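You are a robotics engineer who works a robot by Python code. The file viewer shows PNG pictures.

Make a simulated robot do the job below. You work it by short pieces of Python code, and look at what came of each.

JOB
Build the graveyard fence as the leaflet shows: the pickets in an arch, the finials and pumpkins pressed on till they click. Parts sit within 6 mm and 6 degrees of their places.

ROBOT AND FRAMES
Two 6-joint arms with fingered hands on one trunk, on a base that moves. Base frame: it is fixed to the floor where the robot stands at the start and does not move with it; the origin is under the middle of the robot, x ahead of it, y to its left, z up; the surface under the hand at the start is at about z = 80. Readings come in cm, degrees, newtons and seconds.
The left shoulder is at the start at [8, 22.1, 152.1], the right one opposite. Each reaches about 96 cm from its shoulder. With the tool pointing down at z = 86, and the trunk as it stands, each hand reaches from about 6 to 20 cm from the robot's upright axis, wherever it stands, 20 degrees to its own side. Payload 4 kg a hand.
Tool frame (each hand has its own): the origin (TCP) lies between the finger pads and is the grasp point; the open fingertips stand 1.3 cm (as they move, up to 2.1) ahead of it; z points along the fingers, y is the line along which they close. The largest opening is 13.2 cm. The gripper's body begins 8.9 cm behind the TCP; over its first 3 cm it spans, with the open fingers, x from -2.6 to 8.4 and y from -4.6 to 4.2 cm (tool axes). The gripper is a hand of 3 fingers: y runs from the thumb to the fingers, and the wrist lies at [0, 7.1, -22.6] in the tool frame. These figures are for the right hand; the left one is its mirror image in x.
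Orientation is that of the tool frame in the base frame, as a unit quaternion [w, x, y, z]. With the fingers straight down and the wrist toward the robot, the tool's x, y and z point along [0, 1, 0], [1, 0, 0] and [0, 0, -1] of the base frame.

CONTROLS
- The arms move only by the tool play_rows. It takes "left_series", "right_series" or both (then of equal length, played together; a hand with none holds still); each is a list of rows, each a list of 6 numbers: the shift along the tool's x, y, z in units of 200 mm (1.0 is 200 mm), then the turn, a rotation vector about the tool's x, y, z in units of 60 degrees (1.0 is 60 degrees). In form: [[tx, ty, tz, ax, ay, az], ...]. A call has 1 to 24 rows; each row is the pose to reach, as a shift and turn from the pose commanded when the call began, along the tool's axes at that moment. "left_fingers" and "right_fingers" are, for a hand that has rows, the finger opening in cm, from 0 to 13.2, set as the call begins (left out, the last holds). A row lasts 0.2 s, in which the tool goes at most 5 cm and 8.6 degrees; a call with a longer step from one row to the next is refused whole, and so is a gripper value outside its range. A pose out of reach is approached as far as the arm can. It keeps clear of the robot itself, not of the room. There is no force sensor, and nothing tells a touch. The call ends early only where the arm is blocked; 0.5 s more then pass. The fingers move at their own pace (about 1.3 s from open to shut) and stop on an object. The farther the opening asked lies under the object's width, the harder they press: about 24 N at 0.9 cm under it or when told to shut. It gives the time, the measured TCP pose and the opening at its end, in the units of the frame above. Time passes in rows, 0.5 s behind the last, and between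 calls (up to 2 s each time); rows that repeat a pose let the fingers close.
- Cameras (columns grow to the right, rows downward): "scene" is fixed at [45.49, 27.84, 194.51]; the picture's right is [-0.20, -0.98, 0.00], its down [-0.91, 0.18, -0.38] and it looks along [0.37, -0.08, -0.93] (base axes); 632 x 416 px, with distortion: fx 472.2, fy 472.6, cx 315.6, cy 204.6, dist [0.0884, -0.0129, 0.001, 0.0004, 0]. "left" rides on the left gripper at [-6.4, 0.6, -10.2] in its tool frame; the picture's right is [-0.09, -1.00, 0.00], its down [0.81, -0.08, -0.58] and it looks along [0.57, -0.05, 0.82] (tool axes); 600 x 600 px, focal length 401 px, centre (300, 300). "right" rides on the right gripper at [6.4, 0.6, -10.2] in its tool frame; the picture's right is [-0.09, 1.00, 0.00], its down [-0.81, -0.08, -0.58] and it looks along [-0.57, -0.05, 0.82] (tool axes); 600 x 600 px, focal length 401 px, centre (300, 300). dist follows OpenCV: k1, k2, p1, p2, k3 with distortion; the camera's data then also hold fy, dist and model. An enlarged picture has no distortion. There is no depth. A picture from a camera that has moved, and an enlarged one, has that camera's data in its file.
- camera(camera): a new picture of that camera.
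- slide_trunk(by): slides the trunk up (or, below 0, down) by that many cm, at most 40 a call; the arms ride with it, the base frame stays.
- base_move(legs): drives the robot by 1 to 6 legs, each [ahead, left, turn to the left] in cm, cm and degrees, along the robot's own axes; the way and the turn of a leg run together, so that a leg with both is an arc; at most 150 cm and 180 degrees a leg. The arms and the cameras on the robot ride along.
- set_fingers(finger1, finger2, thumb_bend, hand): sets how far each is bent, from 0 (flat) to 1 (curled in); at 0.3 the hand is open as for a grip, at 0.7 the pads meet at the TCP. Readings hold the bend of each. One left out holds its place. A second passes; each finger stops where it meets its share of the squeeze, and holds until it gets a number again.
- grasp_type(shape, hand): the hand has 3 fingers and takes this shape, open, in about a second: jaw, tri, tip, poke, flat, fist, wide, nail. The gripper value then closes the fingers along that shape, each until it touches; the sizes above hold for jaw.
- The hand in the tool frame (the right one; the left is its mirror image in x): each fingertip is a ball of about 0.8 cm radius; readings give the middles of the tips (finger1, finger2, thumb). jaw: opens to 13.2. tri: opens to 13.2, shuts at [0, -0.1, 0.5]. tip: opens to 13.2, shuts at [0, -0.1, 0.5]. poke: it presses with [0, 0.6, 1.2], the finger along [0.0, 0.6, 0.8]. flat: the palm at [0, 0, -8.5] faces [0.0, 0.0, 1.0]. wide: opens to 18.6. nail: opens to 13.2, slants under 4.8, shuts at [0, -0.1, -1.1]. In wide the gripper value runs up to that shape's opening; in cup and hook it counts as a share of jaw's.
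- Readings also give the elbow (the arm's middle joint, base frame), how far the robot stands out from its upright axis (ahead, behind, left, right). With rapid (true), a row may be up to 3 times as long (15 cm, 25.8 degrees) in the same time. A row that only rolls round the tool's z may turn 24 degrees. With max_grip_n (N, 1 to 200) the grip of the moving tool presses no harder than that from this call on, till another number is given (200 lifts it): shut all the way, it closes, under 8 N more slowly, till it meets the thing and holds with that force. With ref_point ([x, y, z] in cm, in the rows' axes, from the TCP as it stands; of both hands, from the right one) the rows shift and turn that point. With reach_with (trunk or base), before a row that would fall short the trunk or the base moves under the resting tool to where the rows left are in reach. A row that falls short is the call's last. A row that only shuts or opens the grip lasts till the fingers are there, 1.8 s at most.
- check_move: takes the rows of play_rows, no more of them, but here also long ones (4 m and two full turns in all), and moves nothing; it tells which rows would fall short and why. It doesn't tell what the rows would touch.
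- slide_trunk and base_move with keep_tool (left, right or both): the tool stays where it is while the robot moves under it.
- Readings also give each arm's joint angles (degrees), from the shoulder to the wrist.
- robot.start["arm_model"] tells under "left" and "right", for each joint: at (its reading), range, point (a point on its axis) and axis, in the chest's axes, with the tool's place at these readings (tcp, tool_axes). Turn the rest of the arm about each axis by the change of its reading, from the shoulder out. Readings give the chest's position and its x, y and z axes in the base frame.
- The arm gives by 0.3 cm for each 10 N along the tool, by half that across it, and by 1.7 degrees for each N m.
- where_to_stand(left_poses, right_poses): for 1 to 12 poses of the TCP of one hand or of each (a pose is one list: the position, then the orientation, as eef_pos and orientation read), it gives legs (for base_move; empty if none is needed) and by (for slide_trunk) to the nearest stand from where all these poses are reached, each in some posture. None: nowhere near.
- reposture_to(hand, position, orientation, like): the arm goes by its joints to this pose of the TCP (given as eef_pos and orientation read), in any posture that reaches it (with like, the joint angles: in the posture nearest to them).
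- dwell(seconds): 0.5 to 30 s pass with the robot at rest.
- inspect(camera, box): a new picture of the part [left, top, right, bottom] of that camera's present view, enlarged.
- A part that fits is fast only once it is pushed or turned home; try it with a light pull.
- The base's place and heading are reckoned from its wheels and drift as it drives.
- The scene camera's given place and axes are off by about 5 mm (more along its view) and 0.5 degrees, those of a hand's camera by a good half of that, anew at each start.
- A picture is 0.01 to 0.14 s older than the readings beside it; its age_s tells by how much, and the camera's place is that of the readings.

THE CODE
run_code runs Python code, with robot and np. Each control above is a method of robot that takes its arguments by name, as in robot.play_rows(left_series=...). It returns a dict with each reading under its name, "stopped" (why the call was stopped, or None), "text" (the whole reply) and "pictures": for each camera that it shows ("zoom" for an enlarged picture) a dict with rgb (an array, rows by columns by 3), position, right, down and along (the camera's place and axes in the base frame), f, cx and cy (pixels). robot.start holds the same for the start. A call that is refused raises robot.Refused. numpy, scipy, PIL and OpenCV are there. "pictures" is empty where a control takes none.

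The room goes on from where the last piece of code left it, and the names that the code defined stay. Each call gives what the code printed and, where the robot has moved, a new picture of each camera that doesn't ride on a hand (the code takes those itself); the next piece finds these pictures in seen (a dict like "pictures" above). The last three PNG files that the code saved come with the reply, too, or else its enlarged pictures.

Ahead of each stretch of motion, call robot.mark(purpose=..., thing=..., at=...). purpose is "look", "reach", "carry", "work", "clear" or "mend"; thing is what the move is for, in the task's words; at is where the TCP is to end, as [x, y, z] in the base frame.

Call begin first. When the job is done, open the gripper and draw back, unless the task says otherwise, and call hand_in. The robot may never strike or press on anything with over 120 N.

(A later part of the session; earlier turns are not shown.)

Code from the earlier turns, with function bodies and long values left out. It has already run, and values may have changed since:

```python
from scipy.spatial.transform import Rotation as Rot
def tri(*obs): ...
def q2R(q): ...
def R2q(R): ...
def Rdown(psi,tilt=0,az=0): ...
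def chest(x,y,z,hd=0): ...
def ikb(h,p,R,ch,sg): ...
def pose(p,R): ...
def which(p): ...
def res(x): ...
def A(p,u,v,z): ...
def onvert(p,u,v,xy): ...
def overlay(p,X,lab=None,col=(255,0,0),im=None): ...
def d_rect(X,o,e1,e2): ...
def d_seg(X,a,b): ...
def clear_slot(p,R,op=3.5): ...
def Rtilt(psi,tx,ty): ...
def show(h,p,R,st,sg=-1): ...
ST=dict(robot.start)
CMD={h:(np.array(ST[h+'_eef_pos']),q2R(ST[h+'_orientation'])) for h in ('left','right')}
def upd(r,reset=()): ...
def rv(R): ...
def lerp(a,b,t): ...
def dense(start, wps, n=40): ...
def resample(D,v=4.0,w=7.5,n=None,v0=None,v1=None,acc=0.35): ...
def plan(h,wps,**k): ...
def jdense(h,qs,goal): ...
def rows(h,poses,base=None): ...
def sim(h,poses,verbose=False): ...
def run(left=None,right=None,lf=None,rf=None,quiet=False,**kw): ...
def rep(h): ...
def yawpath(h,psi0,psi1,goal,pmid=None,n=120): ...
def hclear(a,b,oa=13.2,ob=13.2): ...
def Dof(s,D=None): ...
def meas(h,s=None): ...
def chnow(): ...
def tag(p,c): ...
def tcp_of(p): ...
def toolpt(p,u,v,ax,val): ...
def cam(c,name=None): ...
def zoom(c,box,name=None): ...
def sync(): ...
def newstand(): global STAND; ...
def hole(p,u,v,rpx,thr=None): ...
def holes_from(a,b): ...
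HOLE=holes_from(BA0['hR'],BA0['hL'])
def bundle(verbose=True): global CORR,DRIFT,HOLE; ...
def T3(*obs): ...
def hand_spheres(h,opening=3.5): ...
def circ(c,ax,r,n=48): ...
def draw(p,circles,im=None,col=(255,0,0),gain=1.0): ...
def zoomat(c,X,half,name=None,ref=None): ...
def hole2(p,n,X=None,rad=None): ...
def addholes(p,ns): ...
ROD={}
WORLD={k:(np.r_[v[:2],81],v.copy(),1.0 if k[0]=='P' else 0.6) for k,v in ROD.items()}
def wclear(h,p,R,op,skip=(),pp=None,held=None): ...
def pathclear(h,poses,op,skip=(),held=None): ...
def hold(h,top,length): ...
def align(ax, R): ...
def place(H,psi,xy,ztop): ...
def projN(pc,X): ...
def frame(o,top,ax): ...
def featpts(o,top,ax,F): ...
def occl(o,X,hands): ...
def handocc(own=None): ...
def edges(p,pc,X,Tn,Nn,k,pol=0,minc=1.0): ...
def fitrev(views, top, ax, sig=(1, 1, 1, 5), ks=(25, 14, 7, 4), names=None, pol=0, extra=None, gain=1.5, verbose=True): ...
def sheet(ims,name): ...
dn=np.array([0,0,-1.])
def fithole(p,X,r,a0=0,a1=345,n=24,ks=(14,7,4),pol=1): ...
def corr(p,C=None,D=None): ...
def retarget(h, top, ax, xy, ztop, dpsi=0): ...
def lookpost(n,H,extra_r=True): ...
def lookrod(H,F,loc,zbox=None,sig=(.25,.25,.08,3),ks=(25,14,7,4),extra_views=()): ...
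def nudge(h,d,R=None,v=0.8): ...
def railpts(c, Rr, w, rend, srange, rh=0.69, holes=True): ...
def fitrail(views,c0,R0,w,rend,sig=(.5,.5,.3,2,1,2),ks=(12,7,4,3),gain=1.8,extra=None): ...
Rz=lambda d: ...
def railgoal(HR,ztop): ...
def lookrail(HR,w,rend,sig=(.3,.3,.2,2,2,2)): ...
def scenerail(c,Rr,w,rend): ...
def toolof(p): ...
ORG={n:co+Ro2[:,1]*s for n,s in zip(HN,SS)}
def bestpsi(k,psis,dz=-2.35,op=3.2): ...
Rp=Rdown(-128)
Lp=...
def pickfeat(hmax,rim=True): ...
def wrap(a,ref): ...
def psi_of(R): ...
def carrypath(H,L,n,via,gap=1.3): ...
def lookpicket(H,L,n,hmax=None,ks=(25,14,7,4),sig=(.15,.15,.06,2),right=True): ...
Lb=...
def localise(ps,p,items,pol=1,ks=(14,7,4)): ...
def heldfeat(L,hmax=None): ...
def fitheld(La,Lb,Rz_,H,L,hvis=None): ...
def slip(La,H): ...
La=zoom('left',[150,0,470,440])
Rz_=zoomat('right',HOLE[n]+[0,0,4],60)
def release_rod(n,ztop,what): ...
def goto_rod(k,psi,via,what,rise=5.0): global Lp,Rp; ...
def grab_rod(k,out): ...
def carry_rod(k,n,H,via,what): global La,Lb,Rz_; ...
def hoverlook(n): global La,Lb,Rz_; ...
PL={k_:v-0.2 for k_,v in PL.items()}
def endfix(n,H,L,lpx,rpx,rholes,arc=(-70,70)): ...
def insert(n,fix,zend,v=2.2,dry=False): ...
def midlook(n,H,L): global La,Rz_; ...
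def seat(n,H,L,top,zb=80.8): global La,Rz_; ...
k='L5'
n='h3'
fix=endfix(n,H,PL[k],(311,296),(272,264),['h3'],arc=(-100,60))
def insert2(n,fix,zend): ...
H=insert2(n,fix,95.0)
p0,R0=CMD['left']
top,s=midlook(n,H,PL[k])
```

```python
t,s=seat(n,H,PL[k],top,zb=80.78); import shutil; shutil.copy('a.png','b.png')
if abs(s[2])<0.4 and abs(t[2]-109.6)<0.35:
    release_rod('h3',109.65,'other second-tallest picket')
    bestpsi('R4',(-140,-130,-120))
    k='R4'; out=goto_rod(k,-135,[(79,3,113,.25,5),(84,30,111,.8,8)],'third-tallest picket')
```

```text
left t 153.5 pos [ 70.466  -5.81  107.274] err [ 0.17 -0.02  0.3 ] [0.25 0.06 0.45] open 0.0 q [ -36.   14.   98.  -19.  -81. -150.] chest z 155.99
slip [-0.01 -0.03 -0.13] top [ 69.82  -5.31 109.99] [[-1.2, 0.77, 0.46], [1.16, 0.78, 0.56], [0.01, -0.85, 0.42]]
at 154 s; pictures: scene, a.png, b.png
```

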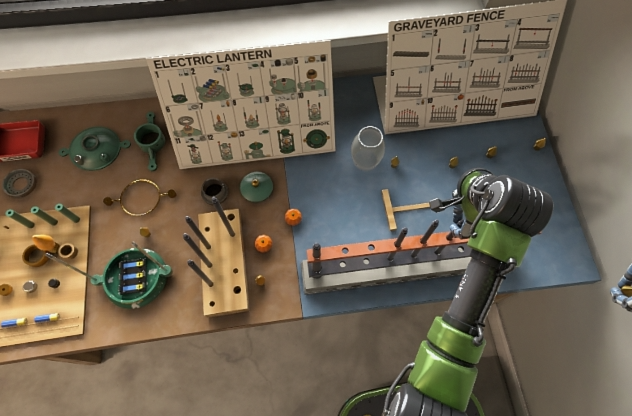

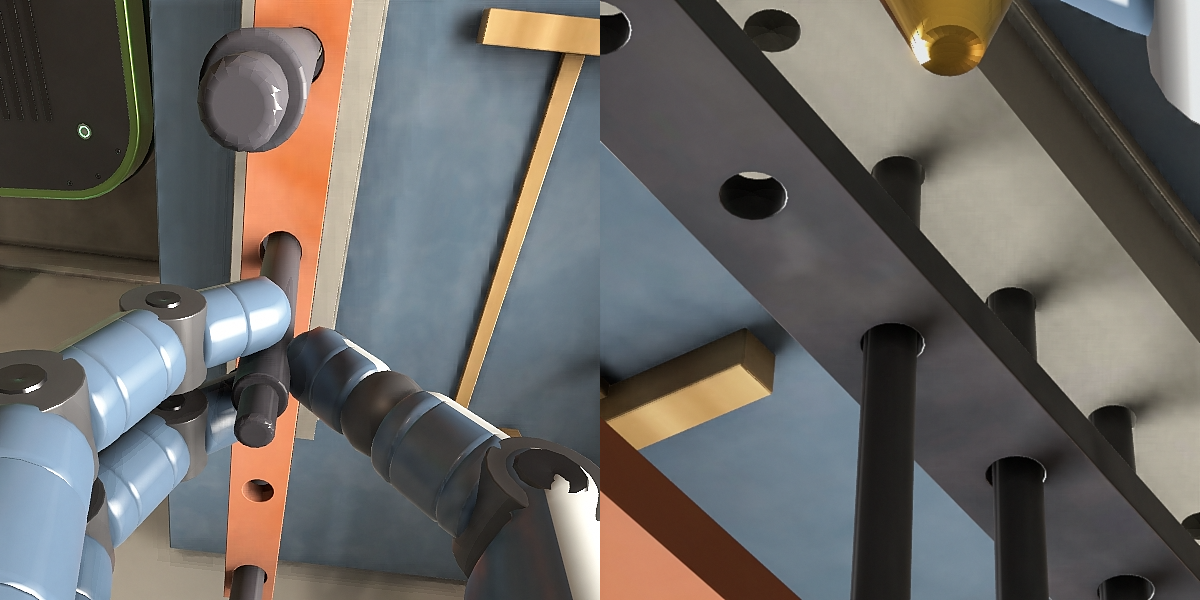

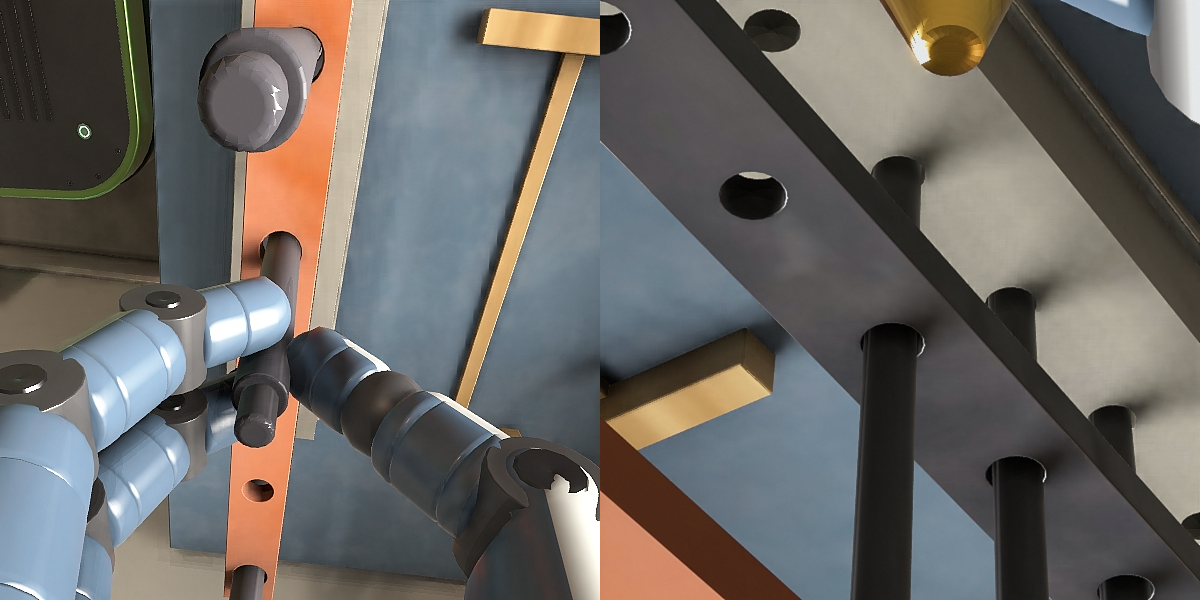

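```python
release_rod('h3',109.7,'other second-tallest picket')
bestpsi('R4',(-140,-130,-120))
k='R4'; out=goto_rod(k,-135,[(79,2,113,.25,5),(84,30,111,.8,8)],'third-tallest picket')
Sf=zoom('scene',[370,195,500,280],'b.png')
```

```text
R4 -140 [  15.   27.   75.  -17.  -65. -153.] 0.0 4.5 L4 [  15.   29.   84.  -16.  -77. -157.] 0.0 8.5 L3
R4 -130 [  14.   28.   73.  -24.  -68. -142.] 0.0 4.1 L4 [  14.   30.   83.  -23.  -80. -147.] 0.0 8.6 L4
R4 -120 [  13.   29.   71.  -29.  -73. -131.] 0.0 3.5 L4 [  13.   32.   81.  -28.  -84. -137.] 0.0 8.4 L4
left 18 rows; maxerr 0.0 min [ -36.   15.   79.  -21.  -87. -152.] max [  15.   29.  102.  -19.  -73. -150.] maxstep 4.0
  clearance 0.54 ('pkh3', 0)
NOT PLAYED
at 155 s; pictures: scene, b.png
```

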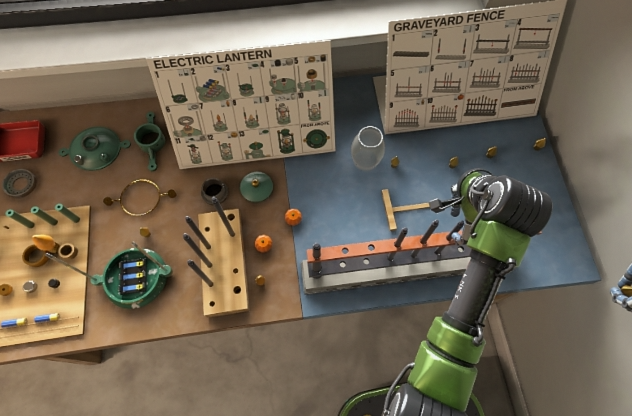

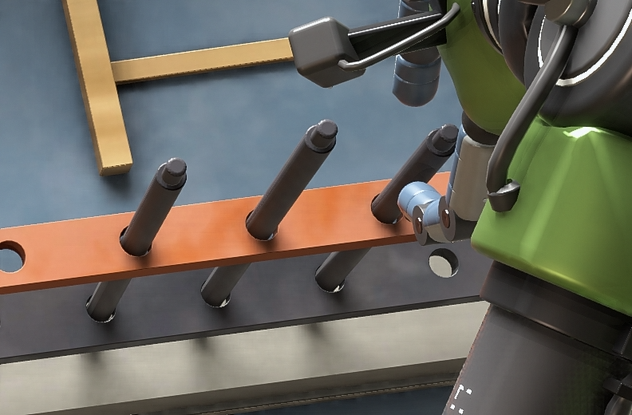

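```python
def pathclear(h,poses,op,skip=(),held=None,first=0):
    e,PP=sim(h,poses); cs=[wclear(h,p,R,op,skip,pp,held)+(i,) for i,((p,R),pp) in enumerate(zip(poses,PP))]
    c=min(cs[first:]); print('  clearance',round(c[0],2),c[1:], 'start',round(min(cs[:first])[0],2) if first else ''); return e,min(c[0],(min(cs[:first])[0]+0.3) if first else 9)
def goto_rod(k,psi,via,what,rise=5.0):
    global Lp,Rp
    p0,R0=CMD['left']; Rp=Rdown(psi); pre=ROD[k]+[0,0,2.3]-0.25*Rp[:,1]; ps0=psi_of(R0); ps1=wrap(psi,ps0)
    pl=plan('left',[(p0+[0,0,rise],R0,1.3)]+[((x,y,z),Rdown(ps0+(ps1-ps0)*f),r) for x,y,z,f,r in via]+[(pre,Rp)],v=4.2,v0=(1.8,3),v1=(1.2,1.5))
    e,cl=pathclear('left',pl,3.2,first=4)
    if not(e<0.1 and cl>0.7): print('NOT PLAYED'); return None
    robot.mark(purpose='reach',thing=what,at=[float(x) for x in ROD[k]-[0,0,2.35]])
    run(left=pl); Lp=zoom('left',[170,40,450,320])
    top,ax,ims=fitrev([(Lp,pickfeat(ROD[k][2]-83.93))],ROD[k],dn,sig=(.4,.4,.03,.3),ks=(20,12,7,4)); T,R=toolof(Lp); print('top',top,ax,'in tool',R.T@(top-T)); sheet(ims,'a.png')
    return top,ax,T,R
print(onvert(Sf,175,166,HOLE['h5']),onvert(Sf,327,128,HOLE['h4']),onvert(Sf,449,132,HOLE['h3']))
out=goto_rod(k,-135,[(79,0,113.5,.25,5),(84,30,111,.8,8)],'third-tallest picket',rise=5.5)
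```

```text
[ 70.462   5.515 109.646] [ 70.088   0.049 111.957] [ 69.719  -5.419 109.453]
left 19 rows; maxerr 0.0 min [ -36.   15.   79.  -22.  -88. -152.] max [  15.   29.  101.  -19.  -73. -149.] maxstep 4.0
  clearance 1.6 ('R4', 16) start 0.54
left t 159.6 pos [ 85.529  40.951 108.954] err [ 0.15  0.01 -0.34] [-0.45 -0.19 -0.27] open 3.22 q [  15.   28.   80.  -19.  -73. -150.] chest z 156.0
fit [(100, 0.7)] shift [ 0.08 -0.24  0.    0.03 -0.04]
top [ 85.289  40.529 106.993] [ 0.     0.001 -1.   ] in tool [-0.045  0.432  1.868]
at 160 s; pictures: scene, a.png
```

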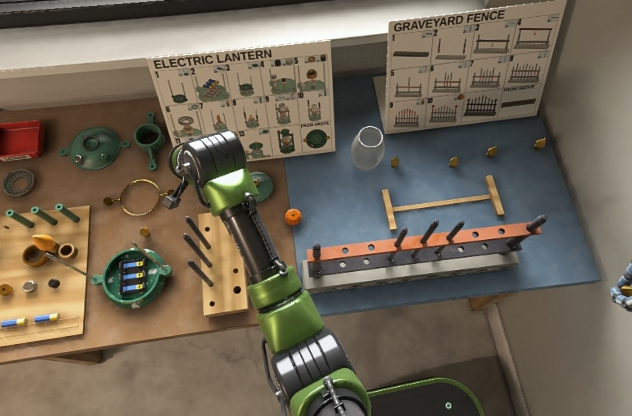

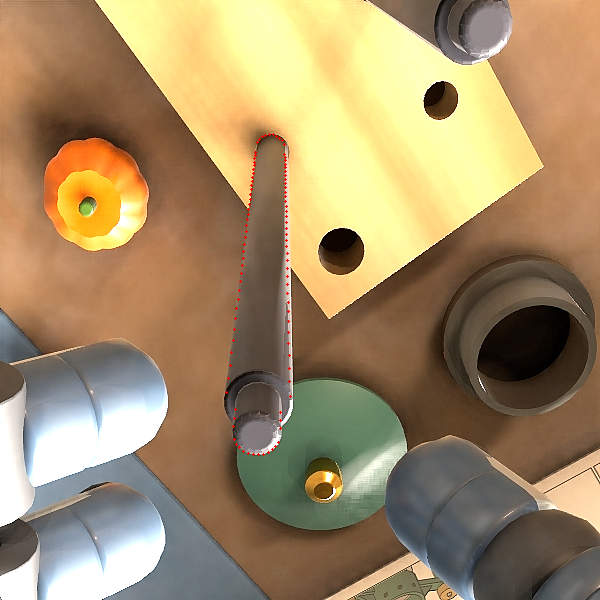

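```python
def grab_rod(k,out,bias=-0.1):
    top,ax,T,R=out; hm=ROD[k][2]-83.93
    d=top+ax*2.35-0.25*R[:,1]+bias*R[:,0]-T; p0,R0=CMD['left']
    run(left=plan('left',[(p0+[d[0],d[1],-1.5],R0,1),(p0+d,R0)],v=1.8),quiet=True)
    Lg0=zoom('left',[170,60,450,440]); t2,a2,ims=fitrev([(Lg0,pickfeat(hm))],top,ax,sig=(.3,.3,.05,.3),ks=(14,7,4)); T,R=toolof(Lg0); it=R.T@(t2-T); print('in tool',it)
    if abs(it[0])>0.18: run(left=nudge('left',R[:,0]*it[0]),quiet=True); print('nudged')
    run(left=[CMD['left']],lf=0,max_grip_n=6,quiet=True); print(ST['left_fingertips'],ST['left_opening'])
    Lg=zoom('left',[170,60,450,440]); t3,a3,ims2=fitrev([(Lg,pickfeat(hm))],t2,a2,sig=(.3,.3,.05,1),ks=(20,12,7,4)); T,R=toolof(Lg)
    H=dict(top=R.T@(t3-T),ax=R.T@a3); print(H); return H
H=grab_rod(k,out); n='h6'
if abs(H['top'][0])<0.3 and -0.1<H['top'][1]<0.7:
    H=carry_rod(k,n,H,[(82,28,95,.4,6),(77,16,101.2,.9,4)],'third-tallest picket to the second hole left of the middle')
```

```text
fit [(100, 0.47)] shift [ 0.09  0.23  0.01 -0.04  0.06]
in tool [ 0.052  0.148 -2.176]
[[-1.23, 0.93, 0.51], [1.21, 0.93, 0.47], [-0.01, -0.8, 0.36]] 0.16
fit [(89, 0.89)] shift [-0.34 -0.33  0.01  0.82 -0.81]
{'top': array([ 0.052,  0.632, -2.19 ]), 'ax': array([-0.008, -0.025,  1.   ])}
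left 18 rows; maxerr 0.0 min [ -17.   20.   75.  -21. -108. -165.] max [  15.   28.  124.  -14.  -68. -148.] maxstep 5.0
  clearance 1.19 ('orange', 17) start 
left t 167.2 pos [ 71.407  11.085 124.844] err [-0.03 -0.03 -0.23] [-0.29 -0.07  0.03] open 0.1 q [ -17.   20.  125.  -17. -108. -164.] chest z 156.01
[[-1.23, 0.93, 0.51], [1.13, 0.79, 0.53], [-0.01, -0.8, 0.36]]
at 167 s; pictures: scene, a.png
```

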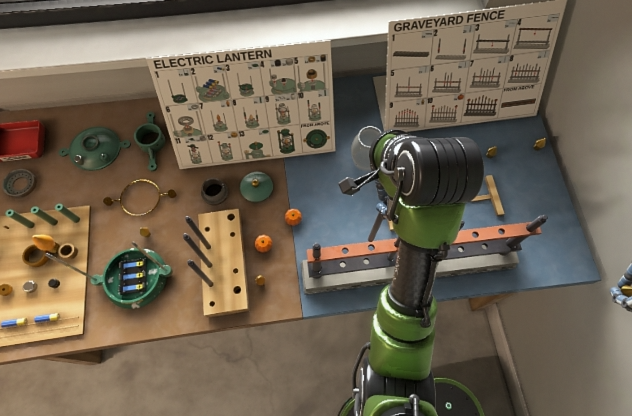

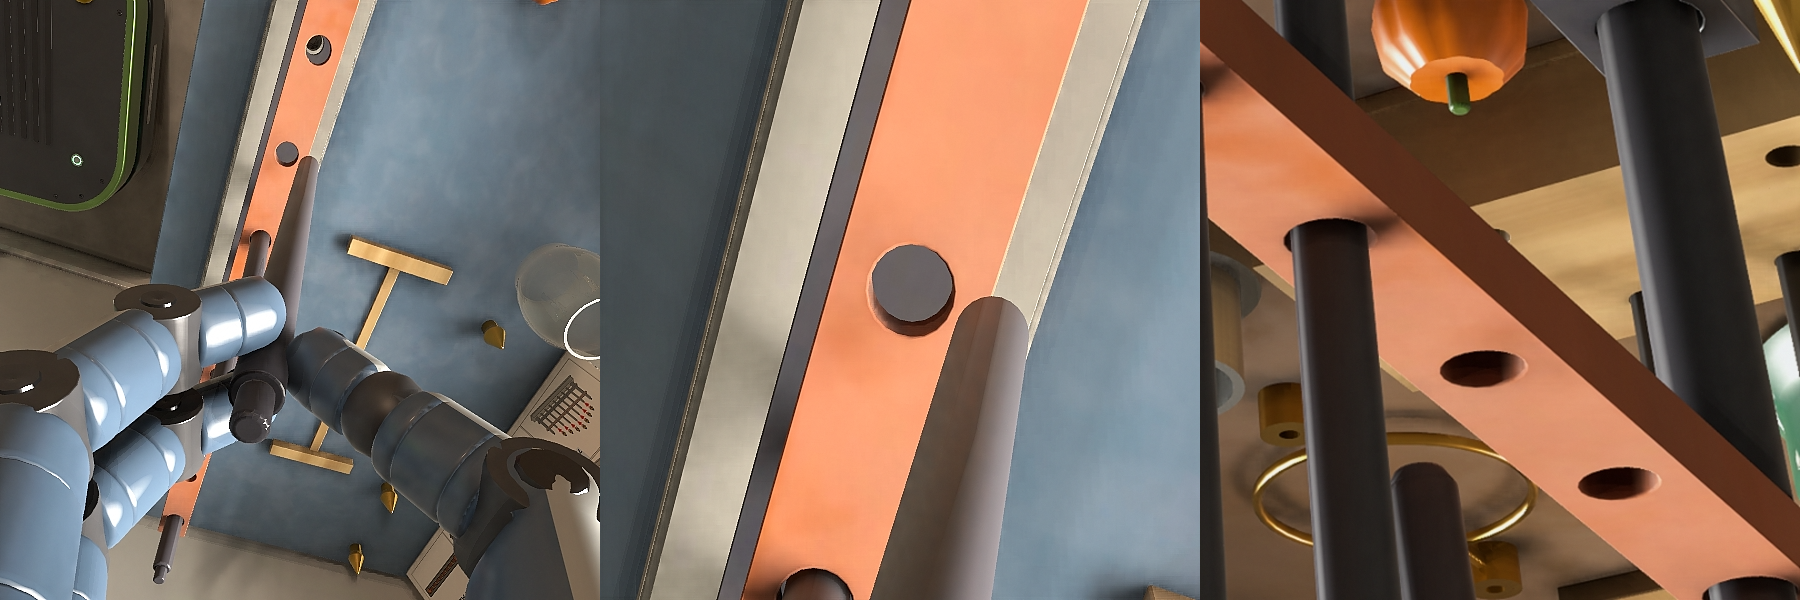

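```python
fix=endfix(n,H,PL[k],(391,334),(226,473),['h6','h7'],arc=(0,345))
def straighten(n,fix,gain=1.2):
    top,X,ax,T,R=fix; R2=align(R.T@ax,R); b=R.T@(X-T); T2=np.r_[ORG[n][:2],99.78+0.45]-R2@b
    dR=Rot.from_rotvec(gain*rv(R2@R.T)).as_matrix(); p0,R0=CMD['left']; print('shift',(T2-T).round(2),'turn',np.degrees(rv(dR)).round(2))
    run(left=plan('left',[(p0+(T2-T),dR@R0)],v=0.8,w=1.5)); print(ST['left_fingertips']); hoverlook(n)
    return dict(top=R.T@(top-T),ax=R.T@ax)
H=straighten(n,fix)
```

```text
holes [(array([ 0.14, -0.  ]), 24, 0.3)]
holes [(array([0.36, 0.21]), 24, 0.38), (array([0.4 , 0.29]), 24, 0.36)]
end [ 1.3  -0.05  1.26] [0.05, 0.05] top [-0.2   0.14 27.39] len 26.17 slip [-0.02  0.18  0.06]
shift [ 0.08 -0.12 -0.81] turn [ 0.49  3.95 -0.  ]
left t 168.5 pos [ 71.547  11.105 124.134] err [ 0.03  0.11 -0.13] [-0.36 -0.17  0.12] open 0.1 q [ -17.   21.  122.  -16. -110. -164.] chest z 156.01
[[-1.23, 0.93, 0.51], [1.13, 0.79, 0.53], [-0.07, -0.82, 0.23]]
at 169 s; pictures: scene, a.png
```

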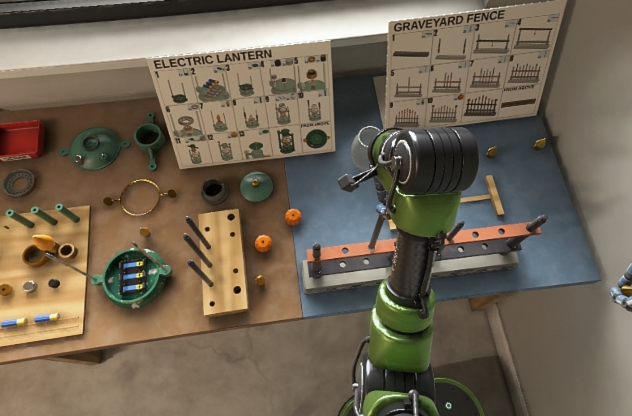

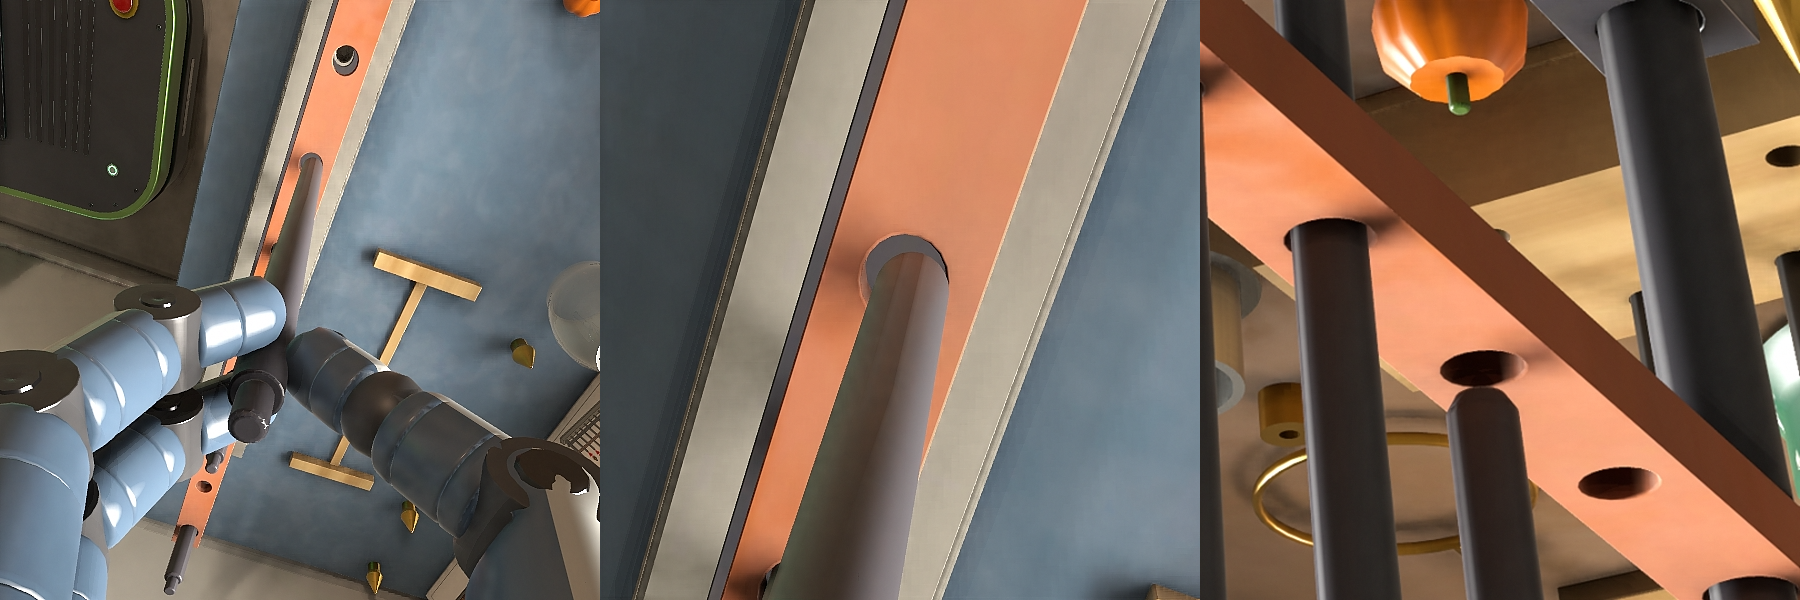

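```python
fix=endfix(n,H,PL[k],(311,289),(281,397),['h7'],arc=(-80,80))
if np.linalg.norm((fix[1]-ORG[n])[:2])<0.35:
    H=insert2(n,fix,95.0); top,s=midlook(n,H,PL[k])
```

```text
holes [(array([-0.03,  0.1 ]), 24, 0.18)]
holes [(array([0.4 , 0.31]), 24, 0.38)]
end [ 0.11 -0.01  0.38] [0.03, 0.03] top [ 0.12 -0.   26.47] len 26.09 slip [-0.02  0.04 -0.01]
left t 170.3 pos [ 71.418  10.945 118.944] err [ 0.02 -0.06 -0.17] [-0.37 -0.    0.12] open 0.1 q [ -17.   15.  119.  -15. -102. -162.] chest z 156.01
[[-1.23, 0.93, 0.51], [1.13, 0.79, 0.53], [-0.07, -0.82, 0.23]]
slip [-0.02  0.02 -0.02] top [-0.08 -0.07 21.48] bottom z 94.96
at 170 s; pictures: scene, a.png
```

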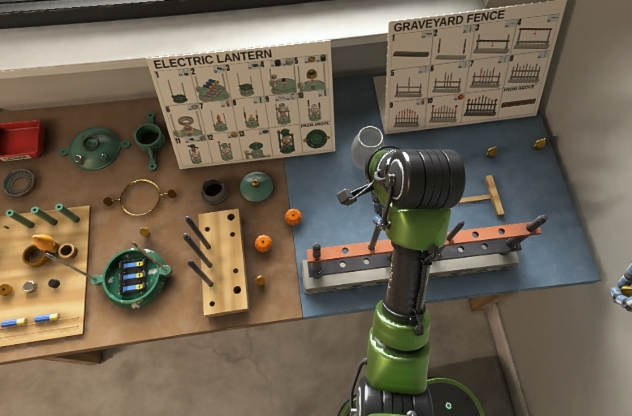

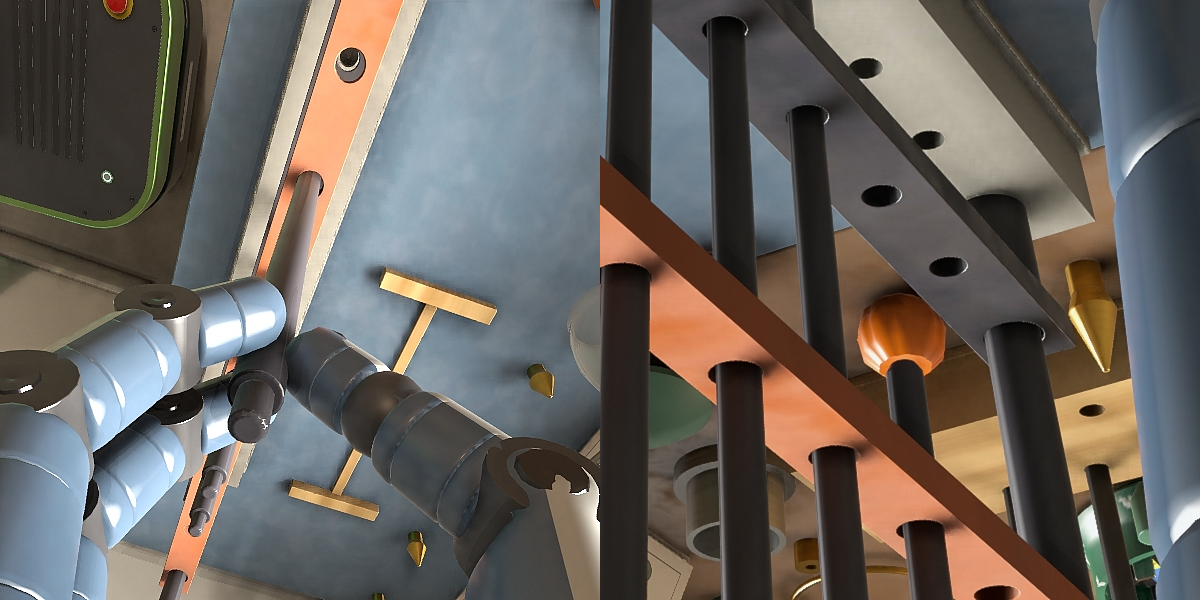

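```python
p0,R0=CMD['left']; 
def seat(n,H,L,top,zb=80.8,dxy=(0,0)):
    global La,Rz_
    p0,R0=CMD['left']; dz=top[2]-L-zb
    run(left=plan('left',[(p0+[dxy[0],dxy[1],-3],R0,1),(p0+[dxy[0],dxy[1],-dz],R0)],v=1.5,v1=(0.9,4)))
    La=zoom('left',[150,0,470,440]); Rz_=zoomat('right',HOLE[n]+[0,0,4],60); s=slip(La,H); T,R=toolof(La); t=T+R@(H['top']+s)
    print('slip',s,'top',t.round(2),ST['left_fingertips']); sheet([La['rgb'],Rz_['rgb']],'b.png'); return t,s
t,s=seat(n,H,PL[k],top,dxy=(0.08,0.03))
if abs(s[2])<0.4 and abs(t[2]-107.2)<0.45:
    release_rod('h6',107.15,'third-tallest picket')
    bestpsi('L3',(-140,-130,-120,-110))
    k='L3'; out=goto_rod(k,-125,[(77,32,110.5,.7,8)],'other third-tallest picket')
```

```text
left t 173.3 pos [ 71.657  11.106 104.694] err [ 0.18  0.07 -0.26] [-0.37 -0.    0.12] open 0.1 q [ -17.    6.  105.  -15.  -80. -156.] chest z 156.01
slip [-0.03  0.01 -0.06] top [ 71.    10.95 107.01] [[-1.23, 0.93, 0.51], [1.13, 0.79, 0.53], [-0.07, -0.82, 0.23]]
L3 -140 [  24.   20.   84.  -11.  -66. -163.] 0.0 0.7 L2 [  24.   23.   94.  -10.  -79. -166.] 0.0 7.3 L2
L3 -130 [  23.   21.   83.  -18.  -69. -152.] 0.0 1.1 L2 [  23.   24.   93.  -17.  -81. -156.] 0.0 7.4 L2
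L3 -120 [  22.   22.   82.  -25.  -72. -141.] 0.0 1.5 L2 [  22.   25.   91.  -24.  -84. -146.] 0.0 7.5 L2
L3 -110 [  21.   23.   80.  -30.  -76. -131.] 0.0 1.9 L2 [  21.   26.   89.  -29.  -87. -137.] 0.0 7.7 L2
left 15 rows; maxerr 0.0 min [ -17.    7.   88.  -21.  -87. -158.] max [  22.   23.  110.  -15.  -77. -149.] maxstep 5.0
  clearance 1.37 ('L3', 12) start 0.59
left t 178.7 pos [ 79.001  46.95  109.284] err [ 0.14 -0.35  0.02] [-0.18  0.18 -0.12] open 3.25 q [  22.   22.   89.  -21.  -77. -149.] chest z 156.0
fit [(98, 0.64)] shift [ 0.01  0.01  0.01 -0.04  0.  ]
top [ 78.735  47.109 106.981] [-0.001 -0.    -1.   ] in tool [-0.206  0.262  2.313]
at 179 s; pictures: scene, b.png, a.png
```

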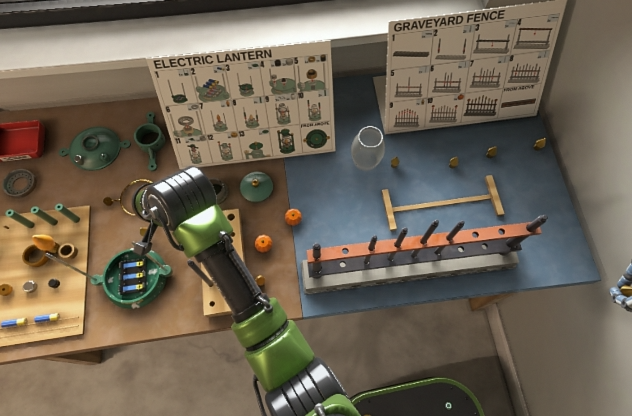

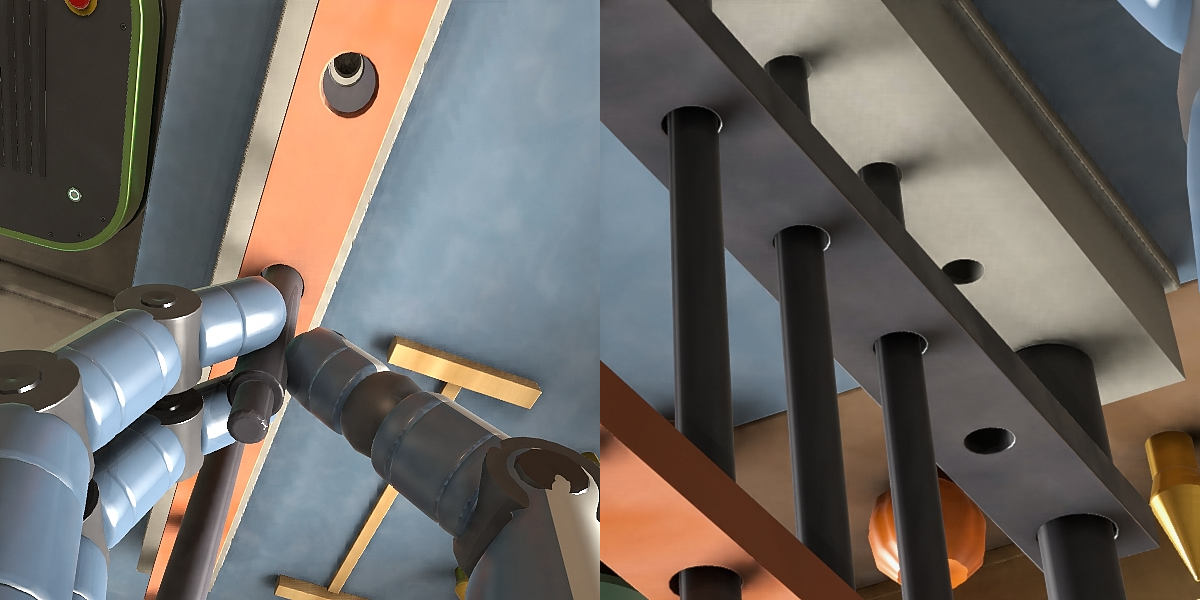

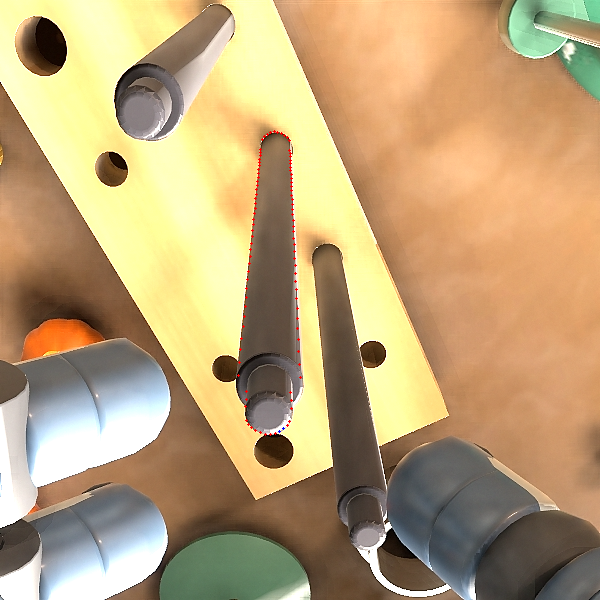

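```python
def grab_rod(k,out,bias=-0.08,yt=-0.05):
    top,ax,T,R=out; hm=ROD[k][2]-83.93
    d=top+ax*2.35-yt*R[:,1]+bias*R[:,0]-T; p0,R0=CMD['left']
    run(left=plan('left',[(p0+[d[0],d[1],-1.5],R0,1),(p0+d,R0)],v=1.8),quiet=True)
    Lg0=zoom('left',[170,60,450,440]); t2,a2,ims=fitrev([(Lg0,pickfeat(hm))],top,ax,sig=(.3,.3,.05,.3),ks=(14,7,4)); T,R=toolof(Lg0); it=R.T@(t2-T); print('in tool',it)
    if abs(it[0])>0.2: run(left=nudge('left',R[:,0]*it[0]),quiet=True); print('nudged')
    run(left=[CMD['left']],lf=0,max_grip_n=6,quiet=True); print(ST['left_fingertips'],ST['left_opening'])
    Lg=zoom('left',[170,60,450,440]); t3,a3,ims2=fitrev([(Lg,pickfeat(hm))],t2,a2,sig=(.3,.3,.05,1),ks=(28,14,7,4)); T,R=toolof(Lg)
    H=dict(top=R.T@(t3-T),ax=R.T@a3); print(H); return H
def carry_rod(k,n,H,via,what):
    L=PL[k]; WORLD.pop(k,None); p0,R0=CMD['left']
    sw=-np.interp(H['top'][1],[0.16,0.37,0.55,0.63],[0.025,0.035,0.06,0.08])
    Hs=dict(top=H['top']+[0,0.15,0],ax=np.array([0,sw,1])/np.hypot(sw,1))
    pl=plan('left',[(p0+[0,0,5.5],R0,1.2)]+carrypath(Hs,L,n,via,gap=1.1),v=3.6,v0=(1.5,3),v1=(1.0,1),acc=0.25)
    e,cl=pathclear('left',pl,0.3,held=(Hs['top'],Hs['top']+Hs['ax']*(L-.55),.55))
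    if not(e<0.1 and cl>0.6): print('NOT PLAYED'); return Hs
    robot.mark(purpose='carry',thing=what,at=[float(HOLE[n][0]),float(HOLE[n][1]),float(ROD[k][2]+.2-2.35)])
    run(left=pl); print(ST['left_fingertips']); hoverlook(n); return Hs
H=grab_rod(k,out); n='h2'
if abs(H['top'][0])<0.3 and -0.2<H['top'][1]<0.75:
    H=carry_rod(k,n,H,[(79.5,36,90,.15,5),(78.5,14,99,.6,8),(75,-6,101.1,.93,4)],'other third-tallest picket to the second hole right of the middle')
```

```text
fit [(100, 0.61)] shift [-0.08 -0.06  0.04  0.1  -0.03]
in tool [ 0.016 -0.021 -2.272]
[[-1.2, 0.69, 0.53], [1.18, 0.91, 0.57], [-0.02, -0.92, 0.42]] 0.0
fit [(71, 1.56)] shift [-0.07  0.24  0.01  0.15  1.03]
{'top': array([-0.175, -0.205, -2.303]), 'ax': array([0.013, 0.008, 1.   ])}
at 182 s; pictures: scene, 380_zoom.png, 382_zoom.png
```

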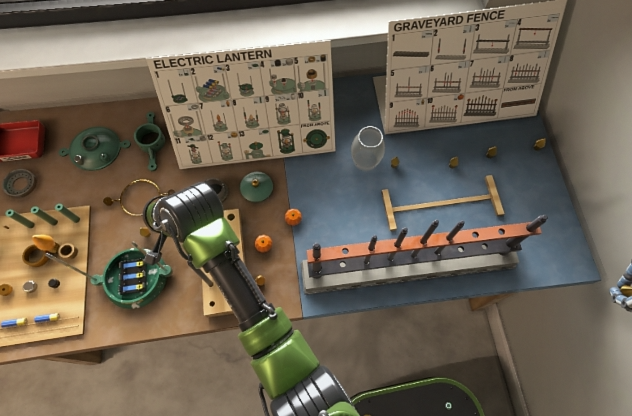

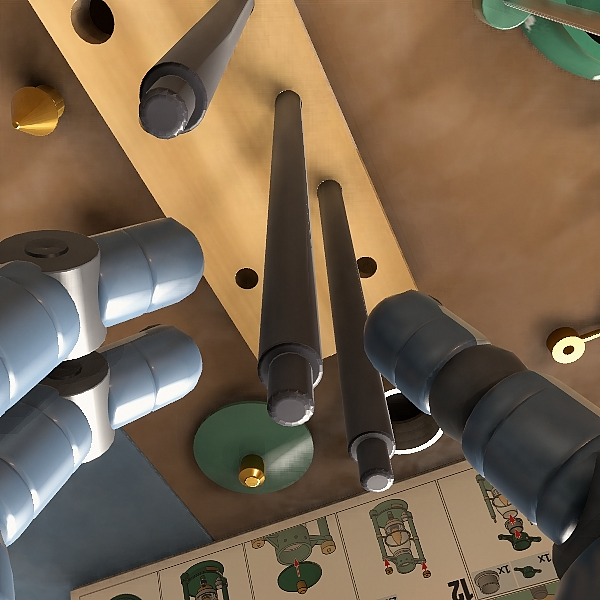

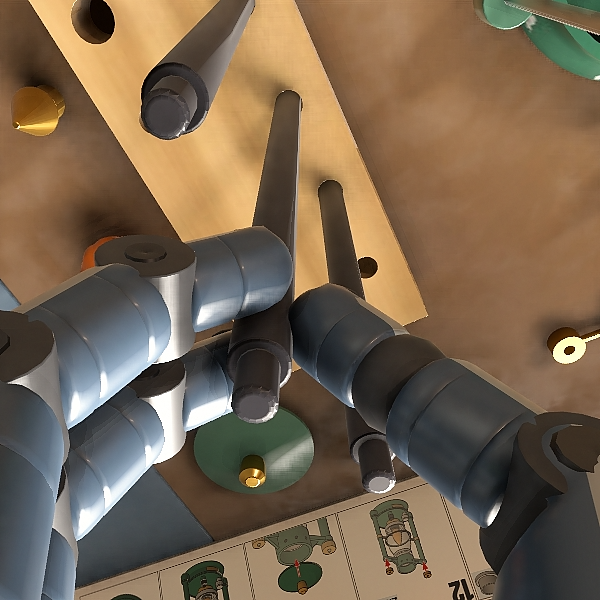

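```python
def gripfit(k):
    Lg=zoom('left',[170,60,450,440]); T,R=toolof(Lg); hm=ROD[k][2]-83.93; best=None
    for y in (0.15,0.4,0.62):
        t0=T+R@np.array([0,y,-2.3]); t0[2]=ROD[k][2]; a0=np.r_[ROD[k][:2],83.93]-t0
        t3,a3,ims=fitrev([(Lg,pickfeat(hm))],t0,a0,sig=(.3,.3,.05,1),ks=(12,7,4),verbose=False)
        pc=corr(Lg); X,Tn,Nn=featpts(pc['position'],t3,a3,pickfeat(hm)); E,nn,ok=edges(Lg,pc,X,Tn,Nn,4); sc=(ok&(np.abs(((E-projN(pc,X))*nn).sum(1))<1.2)).sum()
        if best is None or sc>best[0]: best=(sc,dict(top=R.T@(t3-T),ax=R.T@a3))
    print(best); return best[1]
H=gripfit(k)
if abs(H['top'][0])<0.3 and -0.1<H['top'][1]<0.8:
    H=carry_rod(k,n,H,[(79.5,36,90,.15,5),(78.5,14,99,.6,8),(75,-6,101.1,.93,4)],'other third-tallest picket to the second hole right of the middle')
```

```text
(np.int64(80), {'top': array([ 0.02 ,  0.585, -2.251]), 'ax': array([ 0.  , -0.03,  1.  ])})
left 25 rows; maxerr 0.0 min [ -41.   21.   84.  -22. -104. -157.] max [  22.   33.  107.  -18.  -71. -147.] maxstep 4.0
  clearance 1.1 ('orange', 24) start 
left t 188.6 pos [ 69.65  -11.004 124.794] err [-0.27 -0.02 -0.09] [-0.23  0.04 -0.11] open 0.0 q [ -42.   31.  106.  -22. -105. -154.] chest z 155.99
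[[-1.19, 0.8, 0.46], [1.14, 1.04, 0.62], [0.0, -0.77, 0.4]]
at 189 s; pictures: scene, a.png
```

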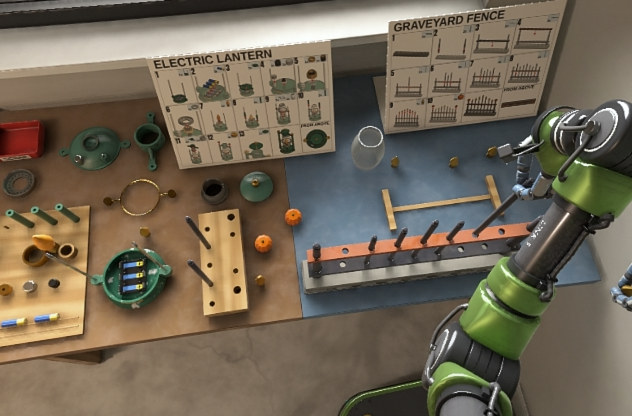

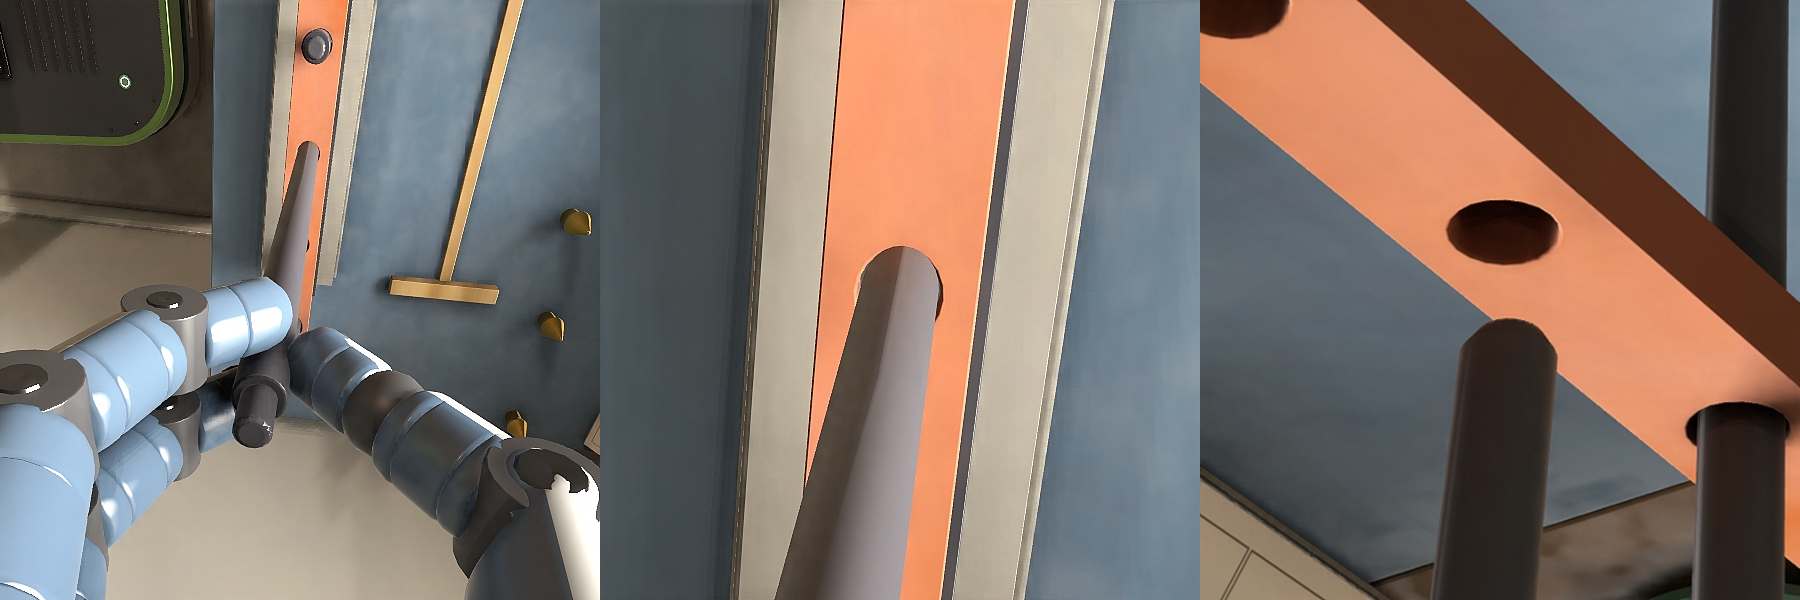

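```python
def endfix2(n,H,L,lpx,hpx,rpx,rhpx):
    for p in (La,Lb,Rz_): p.pop('shift',None)
    s=ORG[n]-A(Lb,*hpx,ORG[n][2]); La['shift']=s; Lb['shift']=s; print('left shift',s.round(2))
    T,R=toolof(La); sl=slip(La,H); top=T+R@(H['top']+sl)
    if rpx is not None:
        Rz_['shift']=ORG[n]-A(Rz_,*rhpx,ORG[n][2]); X,e=T3((Lb,*lpx),(Rz_,*rpx))
    else: X,e=A(Lb,*lpx,top[2]-L+0.1),None
    ax=(X-top)/np.linalg.norm(X-top)
    print('end',(X-ORG[n]).round(2),e,'top',(top-ORG[n]).round(2),'len',np.linalg.norm(X-top).round(2),'slip',sl)
    return top,X,ax,T,R
fix=endfix2(n,H,PL[k],(300,284),(299,291),(310,335),(303.5,232))
if np.linalg.norm((fix[1]-ORG[n])[:2])<0.45 and np.linalg.norm((fix[0]-ORG[n])[:2])<0.6:
    H=insert(n,fix,95.0); top,s=midlook(n,H,PL[k])
```

```text
left shift [0.05 0.06 0.  ]
end [0.03 0.32 1.2 ] [0.01, 0.01] top [-0.15 -0.06 27.51] len 26.32 slip [-0.03  0.01 -0.07]
shift [ 0.13  0.02 -0.85] turn [-0.82  0.4   0.  ]
left t 190.8 pos [ 69.851 -11.123 118.954] err [-0.2  -0.16  0.05] [ 0.19 -0.1  -0.09] open 0.0 q [ -41.   26.  102.  -21.  -97. -151.] chest z 155.99
[[-1.24, 0.47, 0.46], [1.15, 0.49, 0.39], [0.01, -0.41, 0.23]]
slip [-0.    0.04  0.12] top [ 0.06 -0.08 21.52] bottom z 95.0
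at 191 s; pictures: scene, a.png
```

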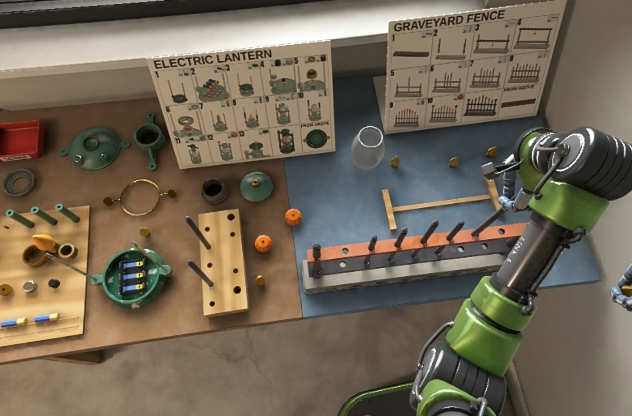

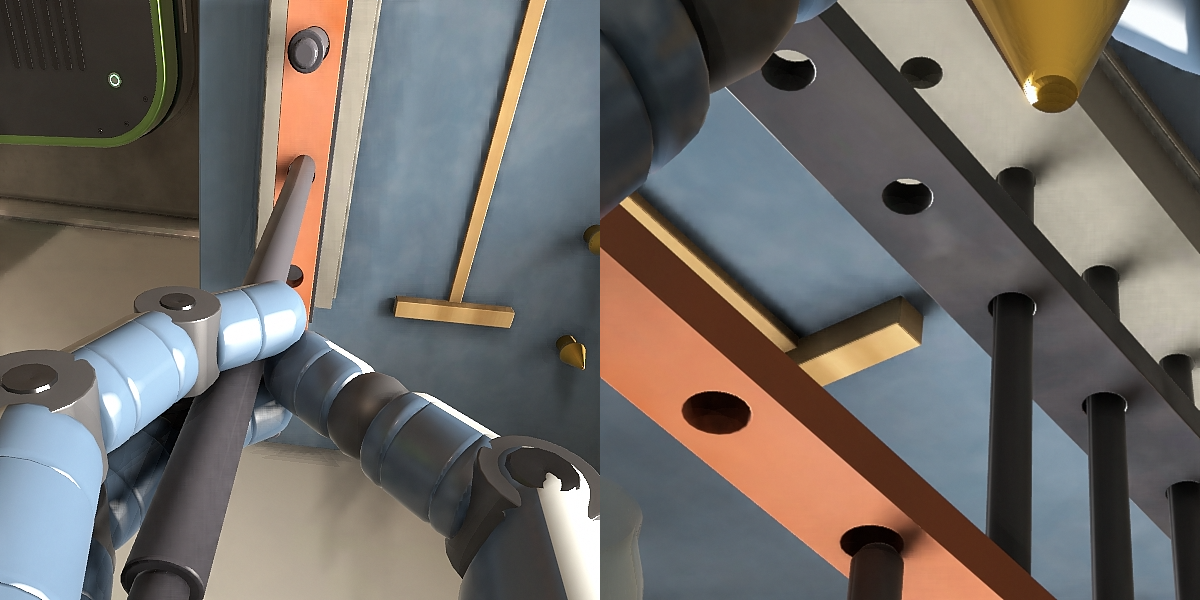

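```python
Lb=zoomat('left',ORG[n]+[0,0,1],60); Rz_=zoomat('right',ORG[n]+[0,0,1],45); Lf=cam('left'); sheet([Lf['rgb'],Lb['rgb'],Rz_['rgb']],'a.png')
Sz=zoomat('scene',ORG[n]+[0,0,2],24,'b.png')
```

```text
at 191 s; pictures: a.png, b.png
```

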